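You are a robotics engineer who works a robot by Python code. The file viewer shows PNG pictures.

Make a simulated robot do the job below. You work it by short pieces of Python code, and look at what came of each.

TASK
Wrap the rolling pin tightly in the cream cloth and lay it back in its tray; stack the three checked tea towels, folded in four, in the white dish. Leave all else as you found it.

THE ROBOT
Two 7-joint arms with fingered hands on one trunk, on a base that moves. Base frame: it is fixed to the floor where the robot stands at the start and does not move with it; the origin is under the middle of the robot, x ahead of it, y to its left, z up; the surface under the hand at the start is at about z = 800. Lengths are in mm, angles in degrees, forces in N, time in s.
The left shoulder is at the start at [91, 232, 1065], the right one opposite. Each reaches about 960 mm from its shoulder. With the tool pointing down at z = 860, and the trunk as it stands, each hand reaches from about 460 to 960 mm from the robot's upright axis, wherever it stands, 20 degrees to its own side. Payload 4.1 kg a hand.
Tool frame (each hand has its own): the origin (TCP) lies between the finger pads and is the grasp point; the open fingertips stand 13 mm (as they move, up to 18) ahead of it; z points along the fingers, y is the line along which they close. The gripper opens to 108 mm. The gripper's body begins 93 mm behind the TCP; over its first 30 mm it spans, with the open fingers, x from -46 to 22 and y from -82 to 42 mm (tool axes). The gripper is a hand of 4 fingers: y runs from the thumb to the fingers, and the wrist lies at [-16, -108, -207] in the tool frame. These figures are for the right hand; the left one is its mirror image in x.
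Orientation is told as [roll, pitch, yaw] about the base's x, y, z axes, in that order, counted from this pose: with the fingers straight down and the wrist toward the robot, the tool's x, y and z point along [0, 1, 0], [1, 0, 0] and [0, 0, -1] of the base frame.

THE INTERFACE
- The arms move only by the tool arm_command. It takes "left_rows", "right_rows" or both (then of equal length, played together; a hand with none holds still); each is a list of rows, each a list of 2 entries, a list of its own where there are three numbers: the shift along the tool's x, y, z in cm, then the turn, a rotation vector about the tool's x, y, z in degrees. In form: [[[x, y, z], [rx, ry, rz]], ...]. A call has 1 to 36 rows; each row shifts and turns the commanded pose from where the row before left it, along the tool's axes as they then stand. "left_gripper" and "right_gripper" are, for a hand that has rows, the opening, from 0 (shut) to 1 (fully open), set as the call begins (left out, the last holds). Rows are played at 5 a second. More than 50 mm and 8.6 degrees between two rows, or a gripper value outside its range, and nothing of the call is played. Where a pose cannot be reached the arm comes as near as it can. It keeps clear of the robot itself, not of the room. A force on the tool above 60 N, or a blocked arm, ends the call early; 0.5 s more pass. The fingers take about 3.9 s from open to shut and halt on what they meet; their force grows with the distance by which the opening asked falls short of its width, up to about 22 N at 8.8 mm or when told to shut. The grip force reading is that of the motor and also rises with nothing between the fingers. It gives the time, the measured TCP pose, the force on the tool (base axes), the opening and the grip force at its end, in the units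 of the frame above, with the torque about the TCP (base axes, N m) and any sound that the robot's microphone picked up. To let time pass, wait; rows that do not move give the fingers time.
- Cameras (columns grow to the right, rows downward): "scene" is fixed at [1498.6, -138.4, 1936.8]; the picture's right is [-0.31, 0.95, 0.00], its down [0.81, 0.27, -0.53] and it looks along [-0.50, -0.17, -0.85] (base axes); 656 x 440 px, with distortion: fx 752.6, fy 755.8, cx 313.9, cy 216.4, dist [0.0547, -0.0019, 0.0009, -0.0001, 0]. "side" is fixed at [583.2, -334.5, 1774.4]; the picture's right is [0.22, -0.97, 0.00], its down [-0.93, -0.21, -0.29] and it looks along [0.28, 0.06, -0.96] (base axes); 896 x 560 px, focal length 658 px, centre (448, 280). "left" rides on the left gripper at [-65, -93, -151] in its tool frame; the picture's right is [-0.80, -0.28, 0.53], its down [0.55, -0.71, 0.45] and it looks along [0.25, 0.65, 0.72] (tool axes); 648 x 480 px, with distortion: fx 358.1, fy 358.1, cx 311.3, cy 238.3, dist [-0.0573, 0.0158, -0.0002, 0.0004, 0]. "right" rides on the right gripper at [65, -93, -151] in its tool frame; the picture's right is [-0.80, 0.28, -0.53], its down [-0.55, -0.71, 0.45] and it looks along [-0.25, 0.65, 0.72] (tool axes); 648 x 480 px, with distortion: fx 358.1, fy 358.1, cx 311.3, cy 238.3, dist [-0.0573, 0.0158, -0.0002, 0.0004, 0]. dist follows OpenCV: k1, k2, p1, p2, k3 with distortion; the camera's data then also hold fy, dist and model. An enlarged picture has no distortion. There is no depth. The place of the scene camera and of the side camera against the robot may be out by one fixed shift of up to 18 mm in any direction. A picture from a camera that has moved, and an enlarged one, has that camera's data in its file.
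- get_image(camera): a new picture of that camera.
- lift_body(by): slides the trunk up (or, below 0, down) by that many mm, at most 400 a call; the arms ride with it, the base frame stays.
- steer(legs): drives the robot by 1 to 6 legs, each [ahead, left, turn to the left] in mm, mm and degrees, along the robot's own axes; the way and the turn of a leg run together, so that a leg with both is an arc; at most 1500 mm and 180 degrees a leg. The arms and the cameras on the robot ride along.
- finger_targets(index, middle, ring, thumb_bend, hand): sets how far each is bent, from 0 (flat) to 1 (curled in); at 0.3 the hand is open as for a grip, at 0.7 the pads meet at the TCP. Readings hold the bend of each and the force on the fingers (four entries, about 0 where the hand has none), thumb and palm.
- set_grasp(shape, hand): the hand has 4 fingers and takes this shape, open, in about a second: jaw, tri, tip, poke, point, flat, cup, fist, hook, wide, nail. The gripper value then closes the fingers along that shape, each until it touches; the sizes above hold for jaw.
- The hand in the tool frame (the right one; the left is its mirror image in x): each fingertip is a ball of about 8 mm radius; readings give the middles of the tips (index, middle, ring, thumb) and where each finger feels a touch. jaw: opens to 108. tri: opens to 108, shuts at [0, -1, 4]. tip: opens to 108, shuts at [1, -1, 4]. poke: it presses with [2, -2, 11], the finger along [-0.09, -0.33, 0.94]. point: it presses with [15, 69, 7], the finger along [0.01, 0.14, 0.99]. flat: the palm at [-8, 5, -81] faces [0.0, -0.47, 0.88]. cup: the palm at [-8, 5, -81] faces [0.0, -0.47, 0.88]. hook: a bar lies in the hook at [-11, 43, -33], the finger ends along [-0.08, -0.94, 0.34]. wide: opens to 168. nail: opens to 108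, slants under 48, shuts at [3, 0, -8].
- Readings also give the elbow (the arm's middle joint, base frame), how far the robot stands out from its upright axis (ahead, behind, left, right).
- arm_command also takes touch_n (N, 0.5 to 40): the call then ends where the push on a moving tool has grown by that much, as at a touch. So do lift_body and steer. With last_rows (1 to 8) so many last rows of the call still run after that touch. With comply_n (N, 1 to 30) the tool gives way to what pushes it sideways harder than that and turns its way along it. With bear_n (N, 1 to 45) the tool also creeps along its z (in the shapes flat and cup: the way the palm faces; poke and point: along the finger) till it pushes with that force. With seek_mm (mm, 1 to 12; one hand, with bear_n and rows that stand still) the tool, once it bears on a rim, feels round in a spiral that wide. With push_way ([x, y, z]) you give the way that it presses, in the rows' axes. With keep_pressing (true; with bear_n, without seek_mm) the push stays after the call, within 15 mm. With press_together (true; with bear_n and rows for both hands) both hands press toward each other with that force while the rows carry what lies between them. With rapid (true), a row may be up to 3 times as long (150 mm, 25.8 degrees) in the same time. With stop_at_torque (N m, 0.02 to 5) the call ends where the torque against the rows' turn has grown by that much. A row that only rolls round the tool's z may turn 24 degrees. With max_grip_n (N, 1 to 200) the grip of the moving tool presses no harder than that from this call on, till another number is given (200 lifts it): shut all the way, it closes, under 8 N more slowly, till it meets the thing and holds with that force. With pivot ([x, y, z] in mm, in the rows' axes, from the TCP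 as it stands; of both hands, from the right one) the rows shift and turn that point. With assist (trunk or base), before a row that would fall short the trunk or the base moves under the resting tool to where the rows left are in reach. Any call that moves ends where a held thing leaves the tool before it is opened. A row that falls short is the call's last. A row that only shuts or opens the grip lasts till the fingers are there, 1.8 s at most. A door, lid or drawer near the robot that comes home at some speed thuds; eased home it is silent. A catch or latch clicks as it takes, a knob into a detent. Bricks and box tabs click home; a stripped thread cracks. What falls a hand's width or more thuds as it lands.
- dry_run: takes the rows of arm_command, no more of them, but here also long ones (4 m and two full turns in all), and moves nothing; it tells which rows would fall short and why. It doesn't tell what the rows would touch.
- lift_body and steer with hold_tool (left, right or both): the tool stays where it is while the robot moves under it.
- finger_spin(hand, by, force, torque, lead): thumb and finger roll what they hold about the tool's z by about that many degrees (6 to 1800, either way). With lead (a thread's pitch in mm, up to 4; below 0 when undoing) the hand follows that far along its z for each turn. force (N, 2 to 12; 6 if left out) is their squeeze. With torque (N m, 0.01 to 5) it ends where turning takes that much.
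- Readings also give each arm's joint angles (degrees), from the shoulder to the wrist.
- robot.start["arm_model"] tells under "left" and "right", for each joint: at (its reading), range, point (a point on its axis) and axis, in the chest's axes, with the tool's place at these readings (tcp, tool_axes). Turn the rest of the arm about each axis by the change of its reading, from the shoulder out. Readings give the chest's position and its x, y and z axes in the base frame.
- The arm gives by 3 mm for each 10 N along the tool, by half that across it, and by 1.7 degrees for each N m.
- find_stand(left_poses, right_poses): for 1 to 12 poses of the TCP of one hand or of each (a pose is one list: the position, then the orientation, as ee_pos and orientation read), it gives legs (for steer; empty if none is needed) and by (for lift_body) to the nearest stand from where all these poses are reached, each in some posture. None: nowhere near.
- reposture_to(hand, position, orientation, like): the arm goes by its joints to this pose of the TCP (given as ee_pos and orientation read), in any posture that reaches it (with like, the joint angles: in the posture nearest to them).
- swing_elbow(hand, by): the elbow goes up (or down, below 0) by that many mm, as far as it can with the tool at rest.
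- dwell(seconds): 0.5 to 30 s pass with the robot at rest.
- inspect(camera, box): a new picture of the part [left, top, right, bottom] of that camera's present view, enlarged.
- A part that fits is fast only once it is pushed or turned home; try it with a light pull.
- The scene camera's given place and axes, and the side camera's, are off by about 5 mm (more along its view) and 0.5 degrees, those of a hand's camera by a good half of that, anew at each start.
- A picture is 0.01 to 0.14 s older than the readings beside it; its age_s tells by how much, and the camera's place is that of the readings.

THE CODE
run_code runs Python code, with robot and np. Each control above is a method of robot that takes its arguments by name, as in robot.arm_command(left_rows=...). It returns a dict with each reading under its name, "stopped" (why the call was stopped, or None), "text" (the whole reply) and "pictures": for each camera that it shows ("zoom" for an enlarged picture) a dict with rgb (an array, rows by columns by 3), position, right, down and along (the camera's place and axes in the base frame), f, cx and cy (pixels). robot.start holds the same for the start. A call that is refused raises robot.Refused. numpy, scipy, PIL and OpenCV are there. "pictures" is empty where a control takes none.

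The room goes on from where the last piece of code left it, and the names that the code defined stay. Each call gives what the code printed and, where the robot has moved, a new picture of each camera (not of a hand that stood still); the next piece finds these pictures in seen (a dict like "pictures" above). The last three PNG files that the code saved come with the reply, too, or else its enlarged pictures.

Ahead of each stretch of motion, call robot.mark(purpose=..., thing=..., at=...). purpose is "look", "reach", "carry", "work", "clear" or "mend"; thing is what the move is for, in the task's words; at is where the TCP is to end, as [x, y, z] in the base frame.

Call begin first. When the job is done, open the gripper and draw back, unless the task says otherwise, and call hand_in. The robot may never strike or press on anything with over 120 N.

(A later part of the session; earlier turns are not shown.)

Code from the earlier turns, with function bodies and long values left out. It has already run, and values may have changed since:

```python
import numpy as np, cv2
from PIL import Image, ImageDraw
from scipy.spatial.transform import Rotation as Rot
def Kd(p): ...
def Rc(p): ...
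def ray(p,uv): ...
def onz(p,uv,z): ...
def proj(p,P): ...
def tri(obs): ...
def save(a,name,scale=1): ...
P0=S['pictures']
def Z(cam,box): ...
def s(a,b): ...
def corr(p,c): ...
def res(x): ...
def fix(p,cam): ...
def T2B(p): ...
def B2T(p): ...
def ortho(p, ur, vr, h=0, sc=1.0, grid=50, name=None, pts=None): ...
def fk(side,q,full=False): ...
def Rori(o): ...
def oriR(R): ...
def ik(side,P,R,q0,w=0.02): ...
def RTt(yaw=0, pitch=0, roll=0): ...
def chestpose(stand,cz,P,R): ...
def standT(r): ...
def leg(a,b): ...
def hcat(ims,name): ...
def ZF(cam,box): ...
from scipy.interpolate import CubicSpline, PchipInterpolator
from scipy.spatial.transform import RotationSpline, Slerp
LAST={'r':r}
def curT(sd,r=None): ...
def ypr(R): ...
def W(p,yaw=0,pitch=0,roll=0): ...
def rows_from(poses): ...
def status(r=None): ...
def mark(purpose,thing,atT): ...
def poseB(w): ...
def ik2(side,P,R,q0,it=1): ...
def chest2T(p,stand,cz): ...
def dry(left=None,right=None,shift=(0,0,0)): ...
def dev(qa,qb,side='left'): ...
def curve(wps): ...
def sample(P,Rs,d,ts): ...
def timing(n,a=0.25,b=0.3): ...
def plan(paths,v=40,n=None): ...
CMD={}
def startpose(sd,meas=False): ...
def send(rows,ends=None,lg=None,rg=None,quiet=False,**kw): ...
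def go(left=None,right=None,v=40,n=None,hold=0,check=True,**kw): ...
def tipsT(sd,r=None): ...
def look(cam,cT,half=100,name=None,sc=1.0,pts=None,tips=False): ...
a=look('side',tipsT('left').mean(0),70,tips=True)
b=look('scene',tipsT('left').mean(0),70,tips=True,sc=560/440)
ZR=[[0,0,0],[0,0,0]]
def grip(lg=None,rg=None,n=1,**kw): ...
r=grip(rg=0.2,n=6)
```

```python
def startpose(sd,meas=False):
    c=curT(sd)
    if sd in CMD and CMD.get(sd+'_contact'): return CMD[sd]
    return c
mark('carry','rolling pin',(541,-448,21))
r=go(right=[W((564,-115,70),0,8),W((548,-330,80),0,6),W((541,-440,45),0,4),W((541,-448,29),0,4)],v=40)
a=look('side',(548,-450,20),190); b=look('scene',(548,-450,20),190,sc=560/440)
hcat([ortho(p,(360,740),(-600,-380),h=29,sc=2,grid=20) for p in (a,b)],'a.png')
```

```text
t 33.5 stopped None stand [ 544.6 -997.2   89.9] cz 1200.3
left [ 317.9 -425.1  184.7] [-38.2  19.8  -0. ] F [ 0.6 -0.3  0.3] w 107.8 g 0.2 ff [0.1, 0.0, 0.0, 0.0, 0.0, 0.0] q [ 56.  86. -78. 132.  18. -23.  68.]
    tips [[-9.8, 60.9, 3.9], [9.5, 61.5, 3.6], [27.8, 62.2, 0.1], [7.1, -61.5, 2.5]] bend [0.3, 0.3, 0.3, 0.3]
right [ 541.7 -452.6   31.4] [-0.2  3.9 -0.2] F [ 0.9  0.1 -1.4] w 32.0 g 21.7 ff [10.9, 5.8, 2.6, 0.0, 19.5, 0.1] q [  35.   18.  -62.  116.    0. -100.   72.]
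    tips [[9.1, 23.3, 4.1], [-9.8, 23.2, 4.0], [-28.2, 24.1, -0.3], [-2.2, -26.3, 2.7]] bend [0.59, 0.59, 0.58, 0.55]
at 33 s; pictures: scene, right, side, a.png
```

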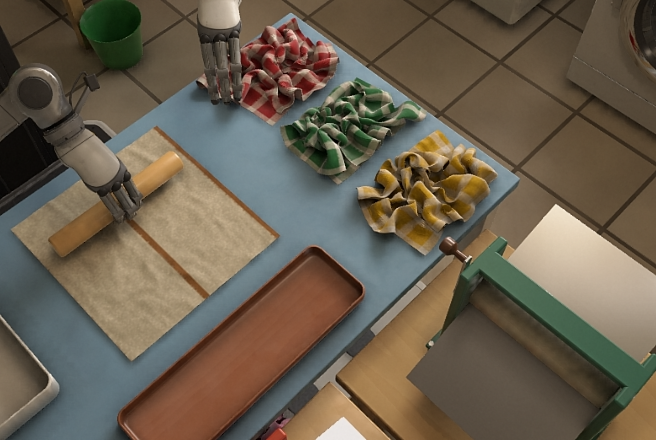

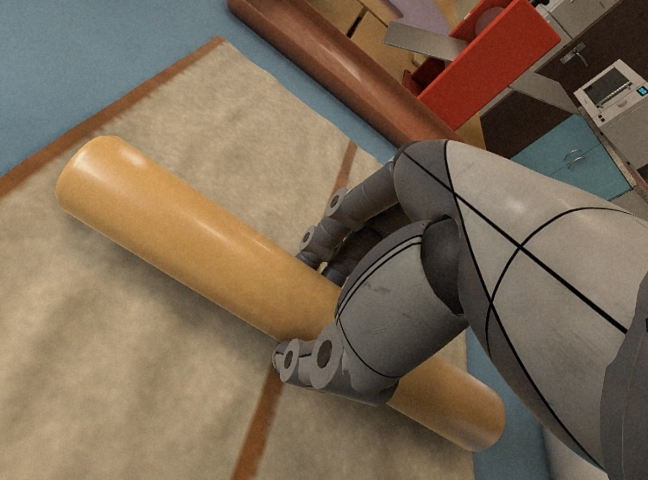

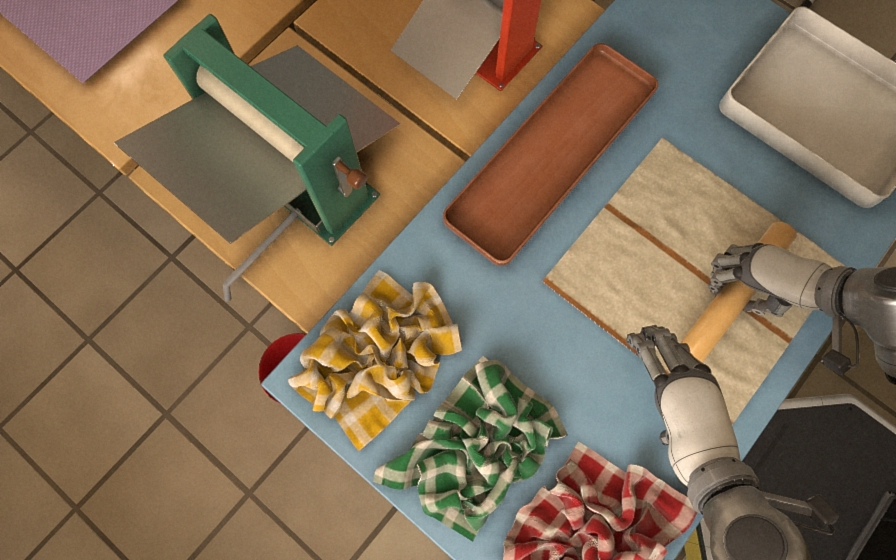

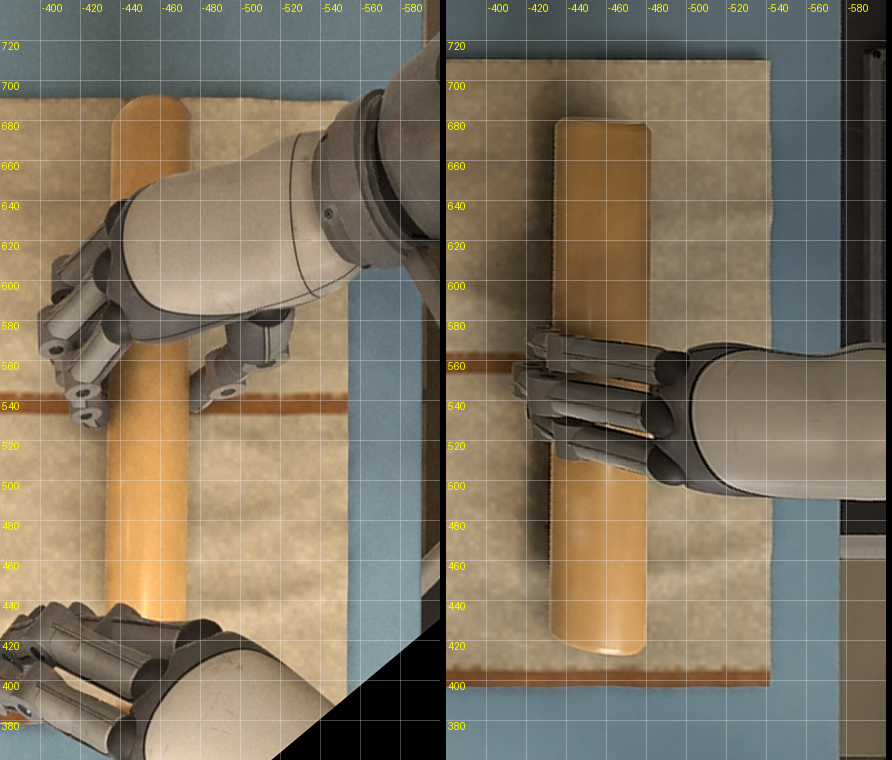

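```python
r=go(right=[W((540.5,-449,21),0.4,4)],n=4,hold=2,quiet=False)
print(r['right_mean force'])
```

```text
t 35.2 stopped None stand [ 544.6 -997.2   89.9] cz 1200.3
left [ 317.9 -425.1  184.6] [-38.2  19.8  -0. ] F [ 0.7 -0.4  0.5] w 107.8 g 0.0 ff [0.0, 0.1, 0.0, 0.1, 0.0, 0.0] q [ 56.  86. -78. 132.  18. -23.  68.]
    tips [[-9.8, 60.9, 3.9], [9.5, 61.5, 3.6], [27.8, 62.2, 0.1], [7.1, -61.5, 2.5]] bend [0.3, 0.3, 0.3, 0.3]
right [ 540.9 -449.3   21.3] [0.3 4.2 0.1] F [-0.1  0.6 -1.2] w 32.0 g 21.9 ff [10.6, 5.6, 3.0, 0.1, 19.7, 0.0] q [ 34.  19. -62. 115.  -0. -98.  72.]
    tips [[9.1, 23.3, 4.1], [-9.8, 23.2, 4.0], [-26.8, 24.5, 0.0], [-1.5, -26.3, 3.6]] bend [0.59, 0.59, 0.59, 0.55]
[0.32, 0.6, -1.19]
at 35 s; pictures: scene, right, side
```

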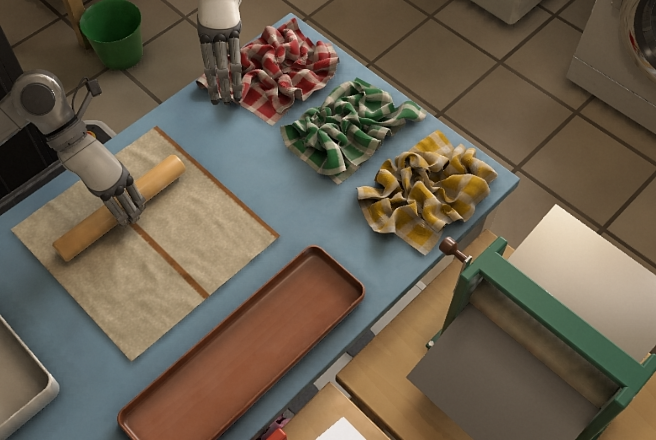

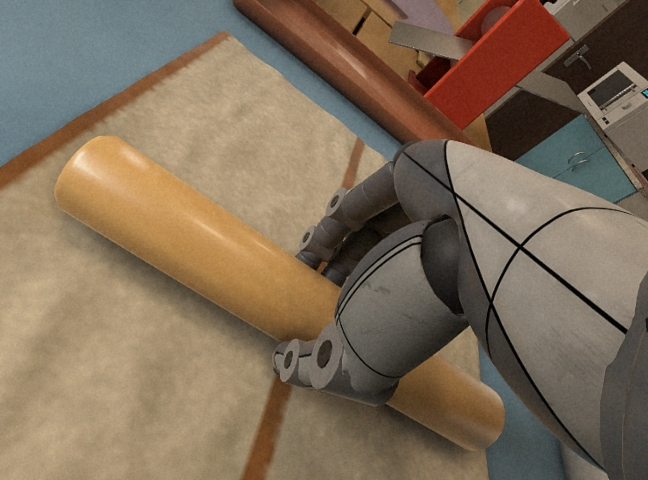

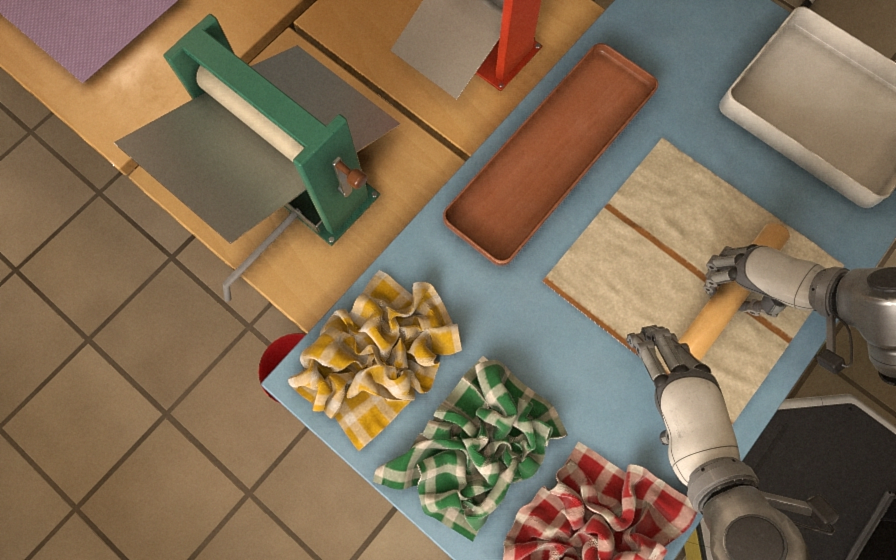

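```python
def down(sd,mm,n):
    p,R=curT(sd); return rows_from([(p-[0,0,mm*i/n],R) for i in range(n+1)])
r=send({'right':down('right',2.5,2)+[ZR]*2},touch_n=6); print(r.get('right_mean force'))
```

```text
t 36.5 stopped None stand [ 544.6 -997.2   89.9] cz 1200.3
left [ 317.9 -425.1  184.6] [-38.2  19.8  -0. ] F [ 0.9 -0.4  0.4] w 107.8 g 0.1 ff [0.1, 0.1, 0.1, 0.1, 0.0, 0.0] q [ 56.  86. -78. 132.  18. -23.  68.]
    tips [[-9.8, 60.9, 3.9], [9.5, 61.5, 3.6], [27.8, 62.2, 0.1], [7.1, -61.5, 2.5]] bend [0.3, 0.3, 0.3, 0.3]
right [ 540.6 -448.6   19.2] [0.3 4.2 0.1] F [ 0.8  0.2 -1.4] w 32.0 g 22.6 ff [10.0, 5.8, 3.2, 0.0, 19.4, 0.1] q [ 34.  19. -62. 114.  -1. -98.  73.]
    tips [[9.1, 23.3, 4.1], [-9.8, 23.2, 4.0], [-26.8, 24.5, 0.0], [-2.4, -25.7, 2.9]] bend [0.59, 0.59, 0.59, 0.56]
[0.8, -0.2, -1.41]
at 36 s; pictures: scene, side
```

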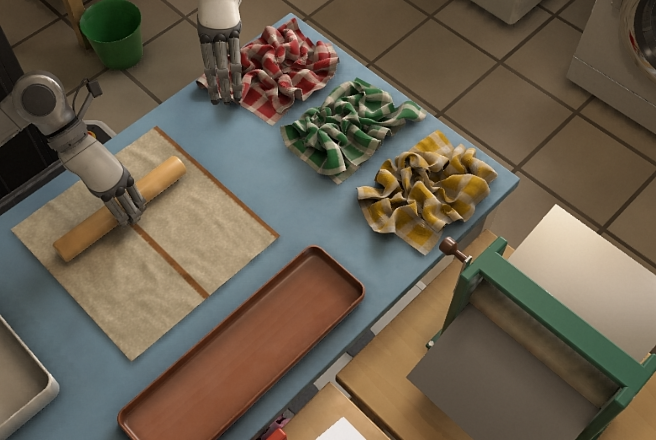

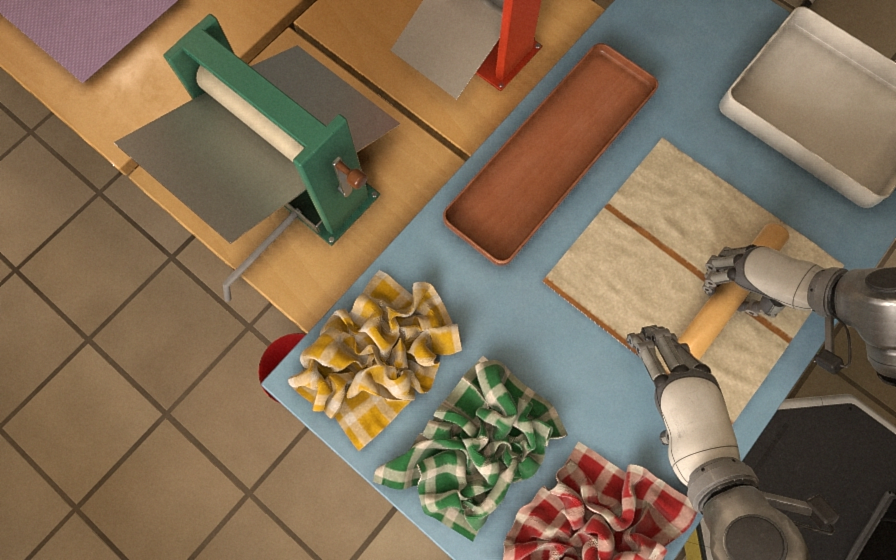

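```python
z=look('left',(470,-450,20),110,name='a.png',sc=1.5,pts=[(420,-450,22),(420,-450,2),(420,-450,42)])
z=look('right',(470,-450,20),110,name='b.png',sc=1.5,pts=[(420,-450,22),(420,-450,2),(420,-450,42)])
```

```text
at 36 s; pictures: a.png, b.png
```

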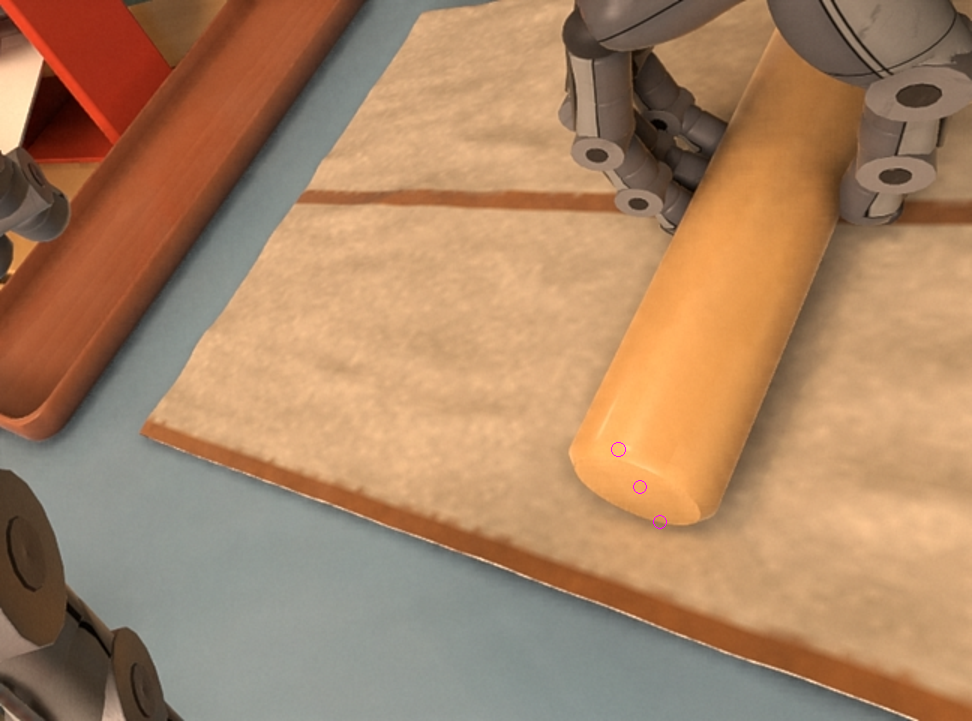

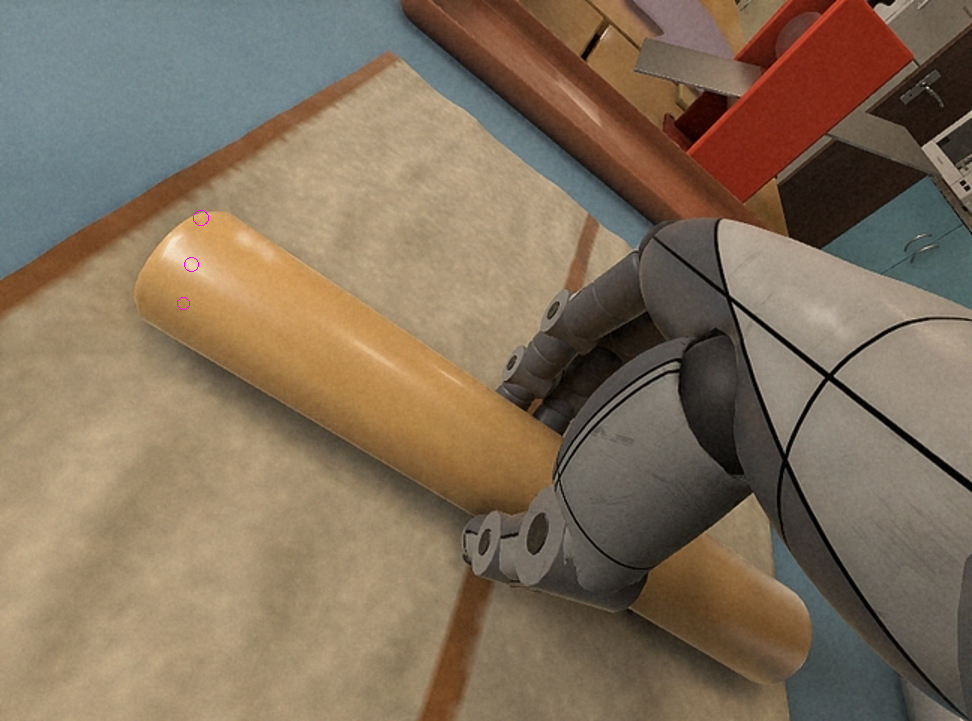

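```python
r=send({'right':down('right',4,4)+[ZR]*2},touch_n=5); print(r.get('right_mean force'))
```

```text
t 37.8 stopped stopped in row 4 (right hand): the force on the tool changed by as much as was asked; the commanded pose now lies on the row's line, as far along as the tool got stand [ 544.6 -997.2   89.9] cz 1200.3
left [ 318.  -425.3  184.7] [-38.2  19.8  -0. ] F [ 0.6 -0.6  0.3] w 107.8 g 0.1 ff [0.0, 0.1, 0.1, 0.0, 0.0, 0.1] q [ 56.  86. -78. 132.  18. -23.  68.]
    tips [[-9.8, 60.9, 3.9], [9.5, 61.5, 3.6], [27.8, 62.2, 0.1], [7.1, -61.5, 2.5]] bend [0.3, 0.3, 0.3, 0.3]
right [ 540.6 -448.5   18.7] [0.3 4.2 0.1] F [ 1.  -0.   0.8] w 32.0 g 21.8 ff [10.1, 5.3, 3.0, 0.0, 19.4, 0.0] q [ 34.  19. -62. 114.  -1. -98.  72.]
    tips [[9.1, 23.3, 4.1], [-8.8, 22.5, 4.6], [-28.1, 24.6, -0.4], [-2.4, -25.7, 2.9]] bend [0.59, 0.59, 0.59, 0.56]
None
at 38 s; pictures: scene, side
```

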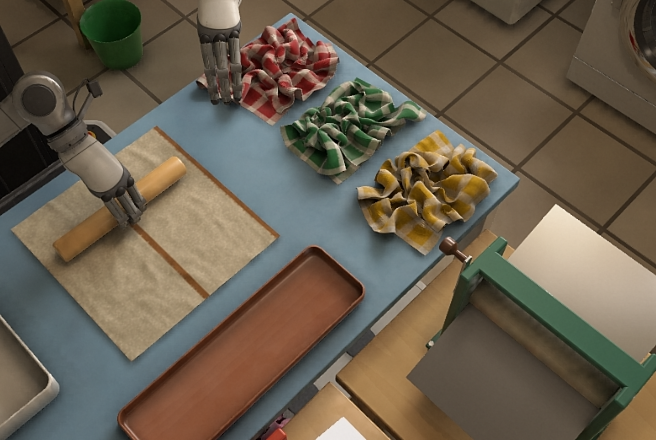

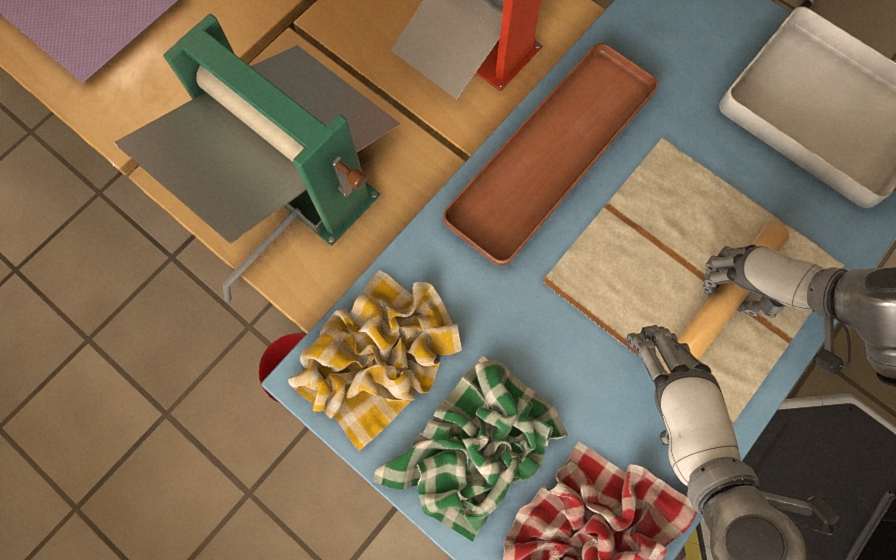

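```python
mark('clear','rolling pin',(548,-452,62))
p,R=curT('right')
rows,out=plan({'right':[(p,R),W((544,-450,62),0,5)]},v=22)
r=send({'right':[ZR]*4+rows['right']},rg=0.56,quiet=True)
mark('reach','cream cloth',(680,-534,13))
r=go(left=[W((350,-470,110),-18,14),W((400,-520,55),-4,6),W((416,-533,28),0,2)],right=[W((590,-485,66),0,8),W((660,-525,48),0,5),W((680,-533,28),0,2)],lg=0.28,rg=0.28,v=35)
a=look('side',(548,-480,10),200); b=look('scene',(548,-480,10),200)
hcat([ortho(p,(360,740),(-600,-380),h=2,sc=2,grid=20,pts=np.r_[tipsT('left'),tipsT('right')]) for p in (a,b)],'a.png')
```

```text
t 43.7 stopped None stand [ 544.7 -997.2   89.9] cz 1200.1
left [ 416.5 -533.1   28.2] [ 0.1  2.1 -0.2] F [1.7 0.5 0.9] w 31.0 g 0.1 ff [0.0, 0.0, 0.0, 0.0, 0.1, 0.0] q [ 43.  50. -84. 139.   7. -94.  98.]
    tips [[-9.4, 22.4, 4.7], [10.1, 23.0, 3.8], [26.9, 23.9, 0.0], [1.0, -24.0, 2.3]] bend [0.58, 0.59, 0.59, 0.58]
right [ 679.3 -533.7   27.1] [-0.3  1.7  0. ] F [ 0.2  0.5 -0.1] w 30.2 g 0.1 ff [0.0, 0.1, 0.0, 0.1, 0.1, 0.0] q [ 20.  37. -58. 137.   0. -99.  70.]
    tips [[8.2, 23.3, 3.9], [-9.8, 23.0, 3.7], [-27.6, 24.2, 0.7], [-0.3, -22.8, 3.4]] bend [0.59, 0.59, 0.59, 0.59]
at 44 s; pictures: scene, right, left, side, a.png
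```

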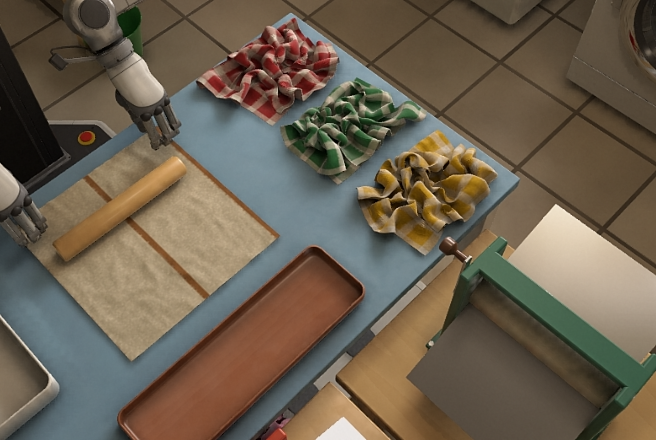

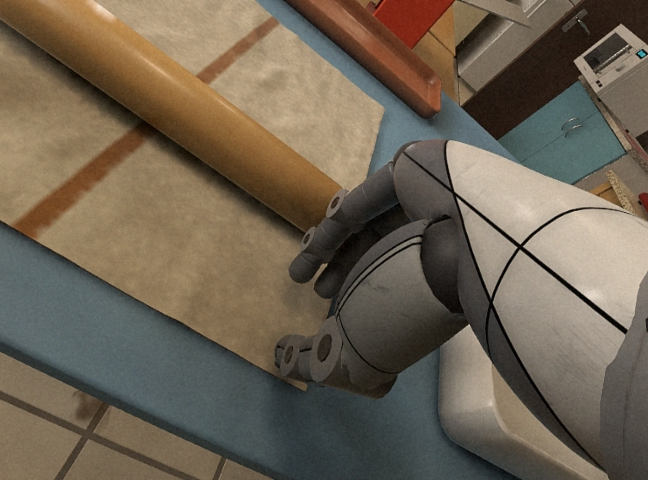

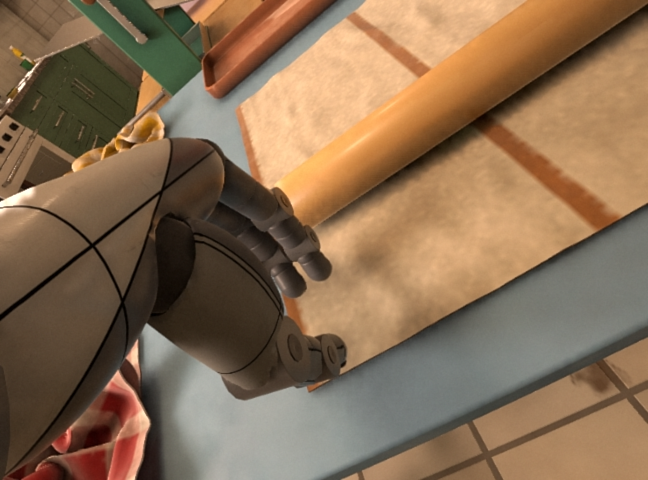

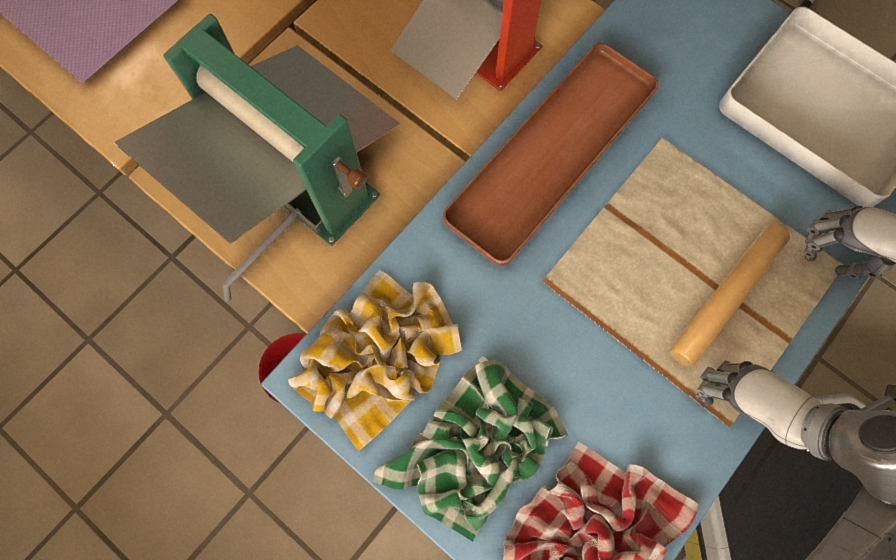

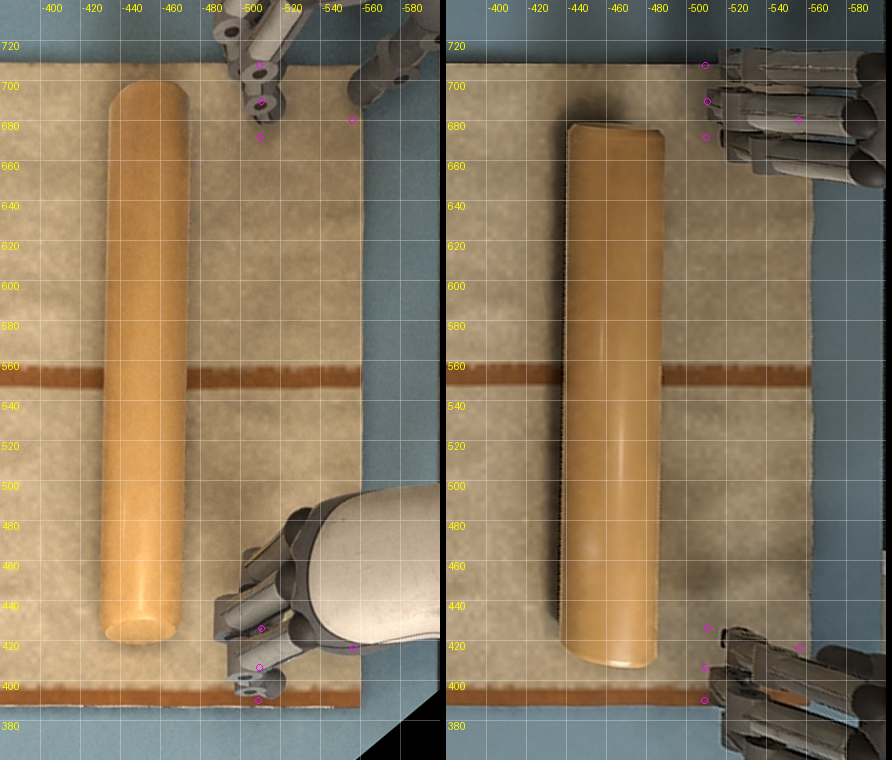

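```python
r=go(left=[W((417,-532,16),0,2)],right=[W((679,-532.5,16),0,2)],n=3,quiet=True)
r=send({'left':[ZR]*5,'right':[ZR]*5},bear_n=7)
print(r['text'])
```

```text
t 46.7 stopped None stand [ 544.6 -997.2   89.9] cz 1200.4
left [ 418.2 -532.    13.7] [0.  1.8 0.2] F [-0.1 -1.4  9.4] w 29.0 g 0.1 ff [0.0, 0.1, 0.0, 0.1, 0.0, 0.0] q [ 42.  49. -84. 137.   6. -92.  97.]
    tips [[-9.4, 22.4, 4.7], [10.1, 23.0, 3.8], [26.9, 23.9, 0.0], [1.0, -23.4, 2.6]] bend [0.58, 0.59, 0.59, 0.6]
right [ 679.4 -532.4   12.8] [0.2 2.2 0.1] F [0.2 0.2 7.1] w 31.0 g 0.0 ff [0.0, 0.0, 0.1, 0.0, 0.0, 0.0] q [ 19.  37. -58. 135.  -2. -96.  70.]
    tips [[8.2, 23.3, 3.9], [-9.8, 23.0, 3.7], [-27.6, 24.2, 0.7], [-0.3, -22.8, 3.4]] bend [0.59, 0.59, 0.59, 0.58]
t: 46.7
left_ee_pos: [789.6, -699.2, 814.7]
left_orientation: [0.2, -1.8, 63.3]
left_ft_force: [-0.7, -1.2, 9.4]
left_mean force: [0.38, -0.83, 3.83]
left_ft_torque: [-0.2, 0.23, 0.12]
left_width: 29.0
left_grasp_force: 0.1
left_shape: jaw
left_bend: [0.58, 0.59, 0.59, 0.6]
left_finger forces: [0.0, 0.1, 0.0, 0.1, 0.0, 0.0]
left_fingertips: [[-9.4, 22.4, 4.7], [10.1, 23.0, 3.8], [26.9, 23.9, 0.0], [1.0, -23.4, 2.6]]
left_joint angles: [42.2, 48.9, -84.1, 137.0, 6.3, -92.5, 97.4]
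left_elbow: [409.0, -672.0, 1018.0]
right_ee_pos: [1022.7, -816.9, 813.8]
right_orientation: [0.1, -2.2, 63.5]
right_ft_force: [0.3, 0.1, 7.1]
right_mean force: [0.38, 0.35, 4.34]
right_ft_torque: [-0.46, 0.26, 0.14]
right_width: 31.0
right_grasp_force: 0.0
right_shape: jaw
right_bend: [0.59, 0.59, 0.59, 0.58]
right_finger forces: [0.0, 0.0, 0.1, 0.0, 0.0, 0.0]
right_fingertips: [[8.2, 23.3, 3.9], [-9.8, 23.0, 3.7], [-27.6, 24.2, 0.7], [-0.3, -22.8, 3.4]]
right_joint angles: [19.1, 37.3, -58.3, 135.3, -1.5, -95.6, 69.8]
right_elbow: [1184.0, -1179.0, 905.0]
left joints allow a turn about the tool's z of: [110.0, -30.0]
right joints allow a turn about the tool's z of: [50.0, -320.0]
trunk travel left (down, up): [-707.0, 233.0]
robot x, y, heading: [693.5, -1171.6, 63.2]
stands out: [530.0, 290.0, 550.0, 520.0]
chest position: [694.1, -1168.6, 1200.4]
chest axes: [[0.4502, 0.8929, -0.0015], [-0.8929, 0.4502, -0.0001], [0.0006, 0.0014, 1.0]]
at 47 s; pictures: scene, right, left, side
```

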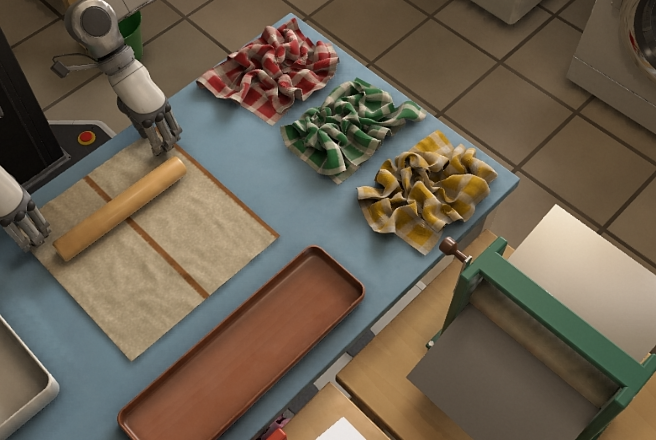

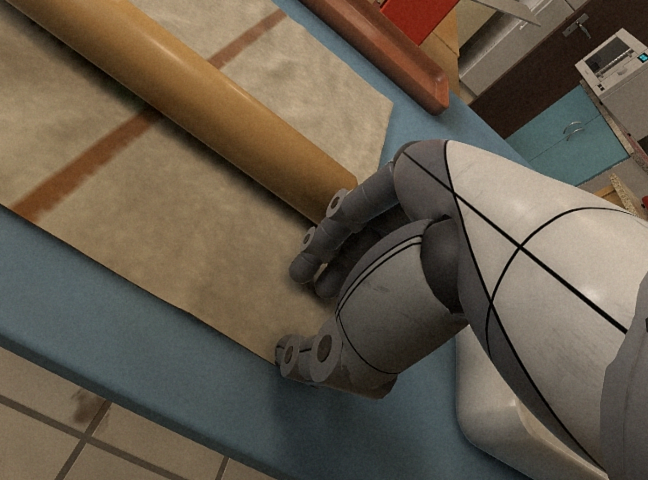

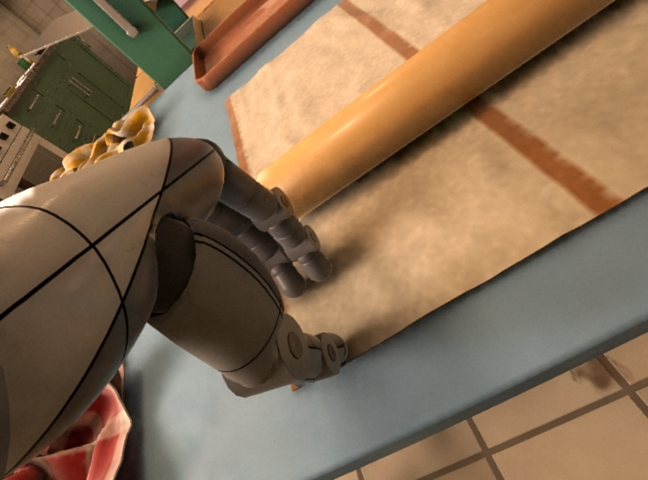

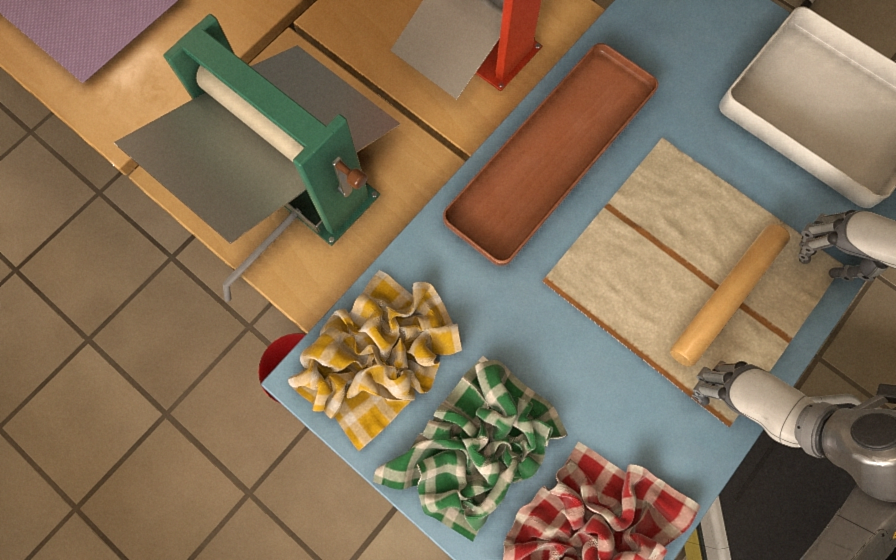

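```python
fw=[[[0,0.28,0],[0,0,0]]]*5+[ZR]*4
r=send({'left':fw,'right':fw},lg=0,rg=0,bear_n=7)
a=look('left',curT('left')[0],70); b=look('right',curT('right')[0],70); hcat([a['I'],b['I']],'a.png')
a=look('side',curT('left')[0],70); b=look('side',curT('right')[0],70); hcat([a['I'],b['I']],'b.png')
```

```text
t 49.0 stopped None stand [ 544.6 -997.2   89.9] cz 1200.1
left [ 418.5 -517.9   12.8] [0.  2.  0.2] F [ 2.1 -1.5  3.9] w 0.0 g 21.9 ff [0.0, 0.0, 0.0, 0.0, 0.0, 0.0] q [ 43.  49. -83. 135.   7. -91.  97.]
    tips [[-9.8, 5.6, 5.1], [11.6, -3.0, 1.1], [27.4, -0.2, 0.4], [-1.1, -0.3, 2.5]] bend [0.68, 0.73, 0.72, 0.7]
right [ 678.8 -518.5   12.3] [0.3 2.3 0.1] F [ 0.5 -1.7  5.7] w 0.0 g 21.8 ff [0.0, 0.1, 0.0, 0.0, 0.0, 0.0] q [ 20.  37. -57. 134.  -0. -94.  69.]
    tips [[10.4, 0.9, 4.3], [-8.8, -0.7, 3.9], [-27.9, 1.8, 0.3], [1.5, -5.9, 2.9]] bend [0.71, 0.72, 0.72, 0.7]
at 49 s; pictures: scene, right, left, side, a.png, b.png
```

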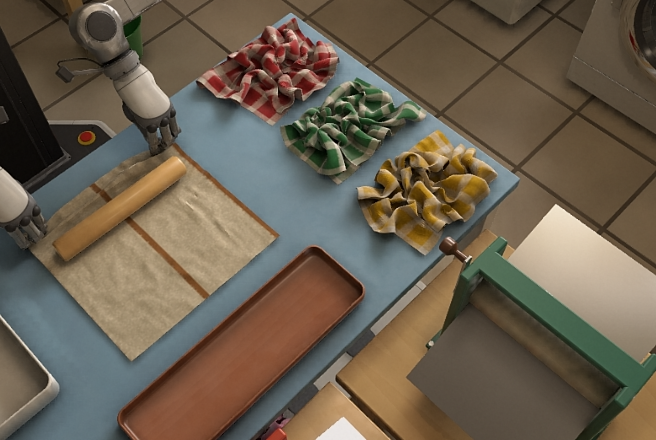

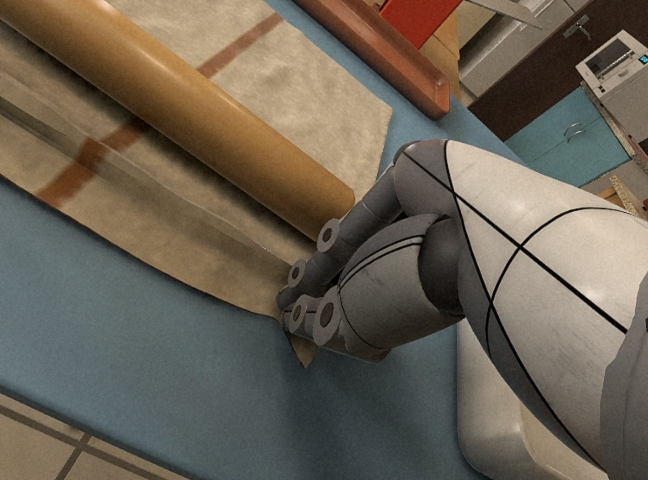

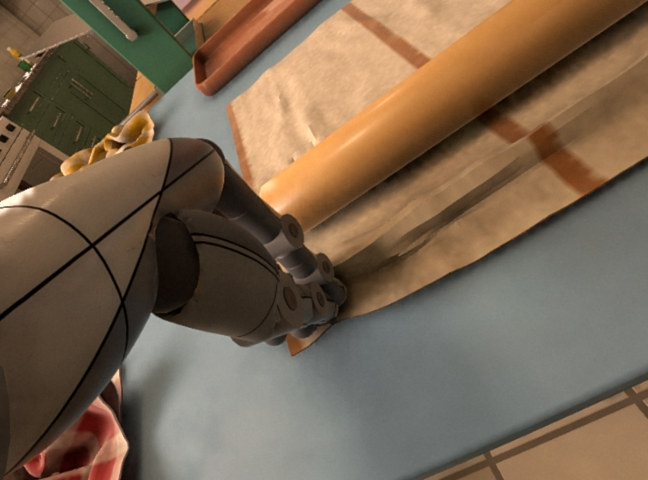

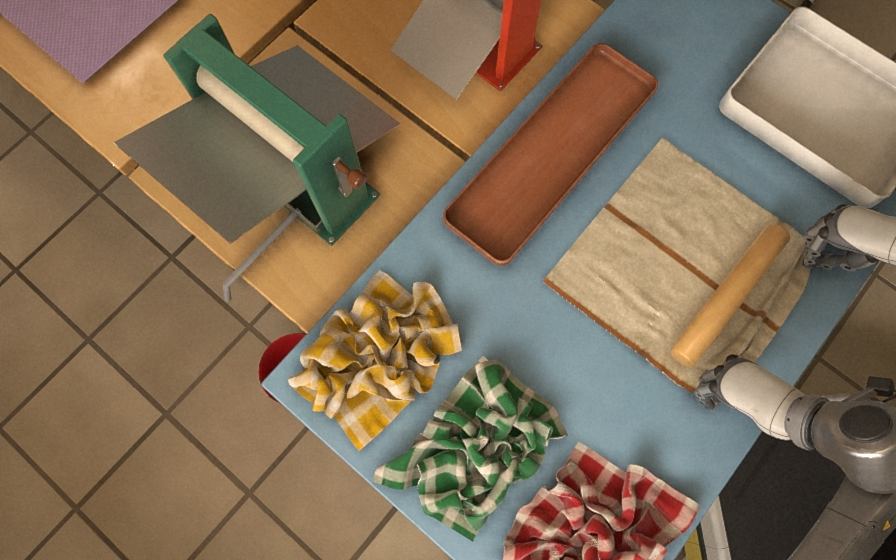

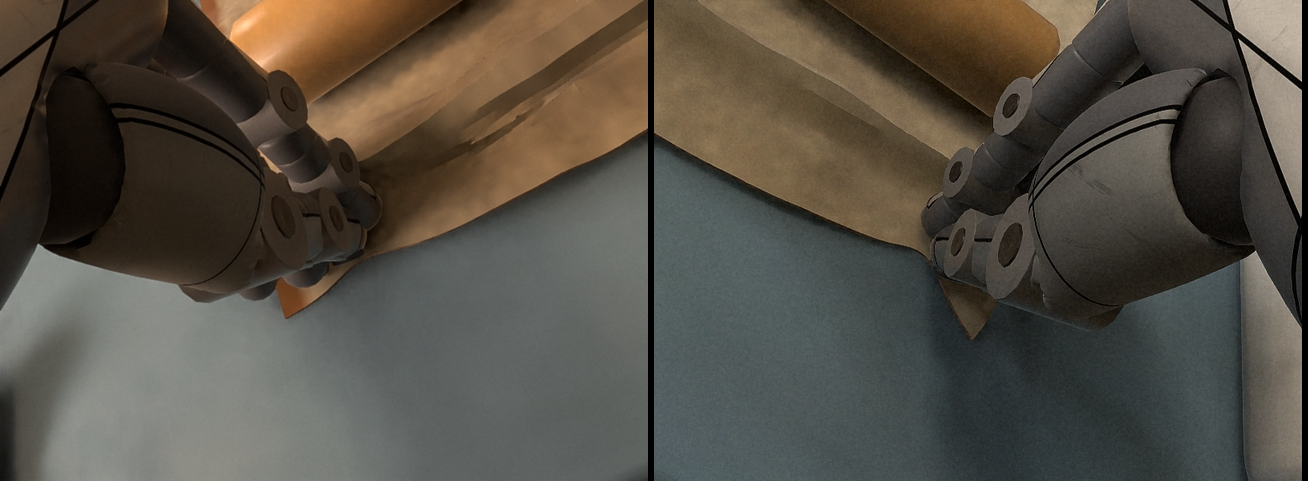

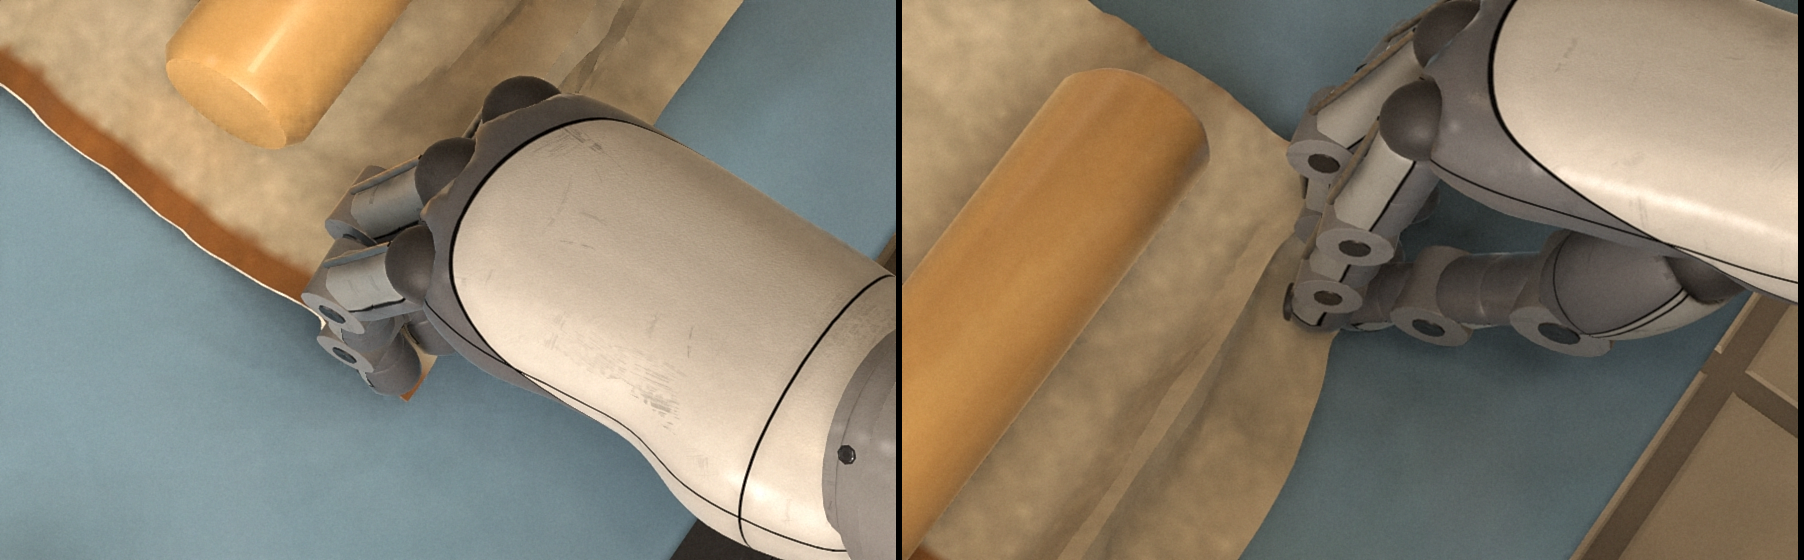

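```python
mark('work','cream cloth',(680,-418,57))
r=go(left=[W((418,-515,30),0,3),W((417.5,-505,48),0,6)],right=[W((679,-515.5,30),0,3),W((679.5,-505.5,48),0,6)],v=10)
a=look('left',curT('left')[0],90); b=look('right',curT('right')[0],90); hcat([a['I'],b['I']],'a.png')
a=look('side',(548,-490,20),190,name='b.png')
```

```text
t 50.8 stopped None stand [ 544.6 -997.2   89.9] cz 1200.1
left [ 417.2 -504.5   46.5] [-0.   5.6 -0.1] F [ 1.4 -0.2  0. ] w 0.0 g 2.8 ff [0.0, 0.0, 0.0, 0.1, 0.0, 0.1] q [ 44.  50. -81. 138.   7. -93.  96.]
    tips [[-10.3, 6.6, 5.2], [10.4, -1.6, 2.2], [26.9, 4.0, 0.2], [-2.1, -3.7, 1.6]] bend [0.68, 0.72, 0.71, 0.72]
right [ 679.7 -505.3   45.6] [-0.2  5.6 -0.1] F [-0.6  0.3  0.2] w 0.0 g 2.6 ff [0.0, 0.0, 0.0, 0.0, 0.0, 0.0] q [ 22.  37. -56. 136.  -1. -98.  69.]
    tips [[9.5, 5.0, 3.8], [-9.8, 2.9, 2.5], [-28.0, 4.4, 0.3], [2.0, -5.0, 1.4]] bend [0.7, 0.71, 0.71, 0.71]
at 51 s; pictures: scene, right, left, side, a.png, b.png
```

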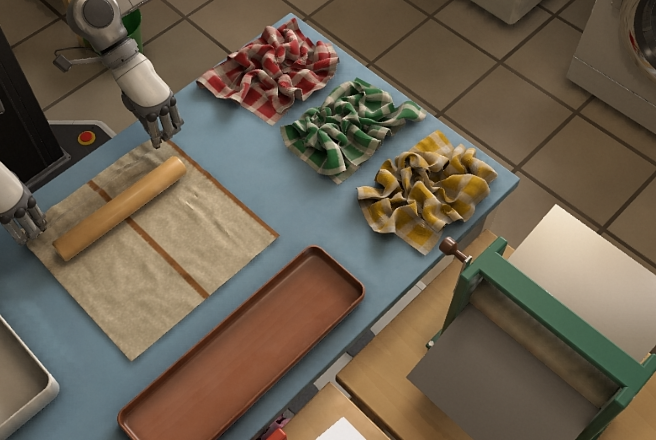

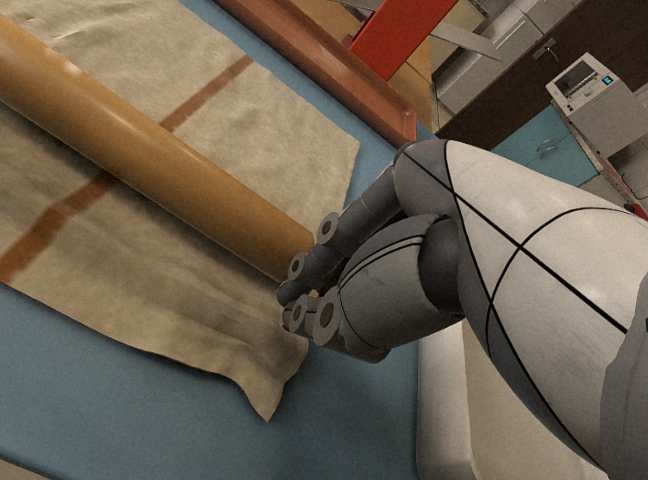

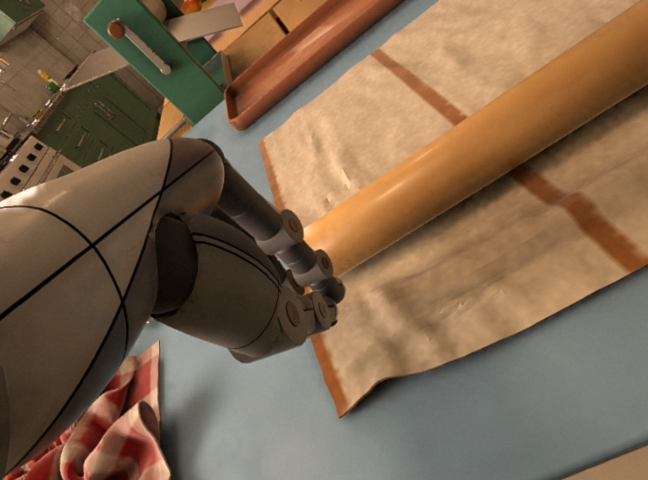

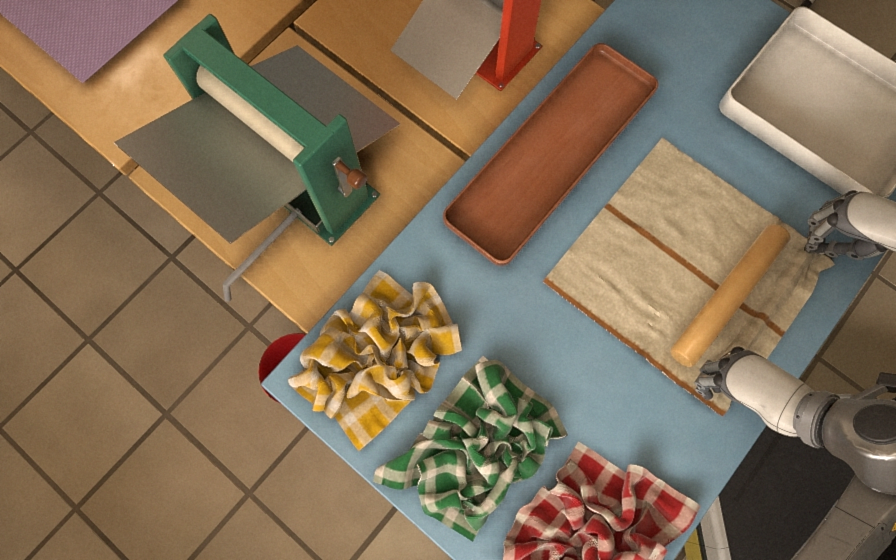

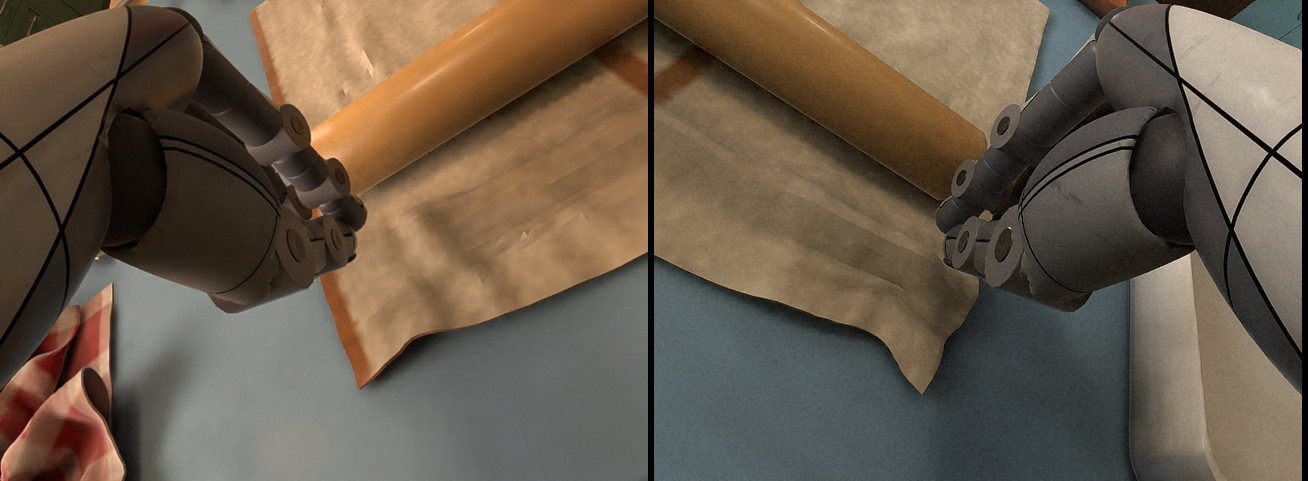

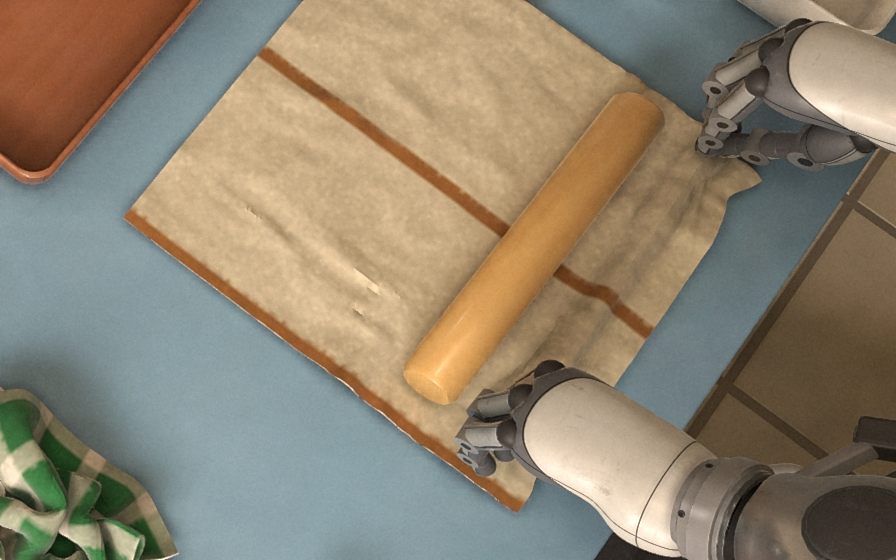

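```python
a=look('side',(548,-480,10),200); b=look('scene',(548,-480,10),200)
hcat([ortho(p,(360,740),(-600,-320),h=2,sc=2.2,grid=20) for p in (a,b)],'a.png')
a=look('left',(425,-525,5),55,sc=1.3); b=look('right',(672,-525,5),55,sc=1.3); hcat([a['I'],b['I']],'b.png')
a=look('side',(670,-510,5),60); b=look('scene',(440,-510,5),70,sc=560/440); hcat([a['I'],b['I']],'c.png')
```

```text
at 51 s; pictures: a.png, b.png, c.png
```

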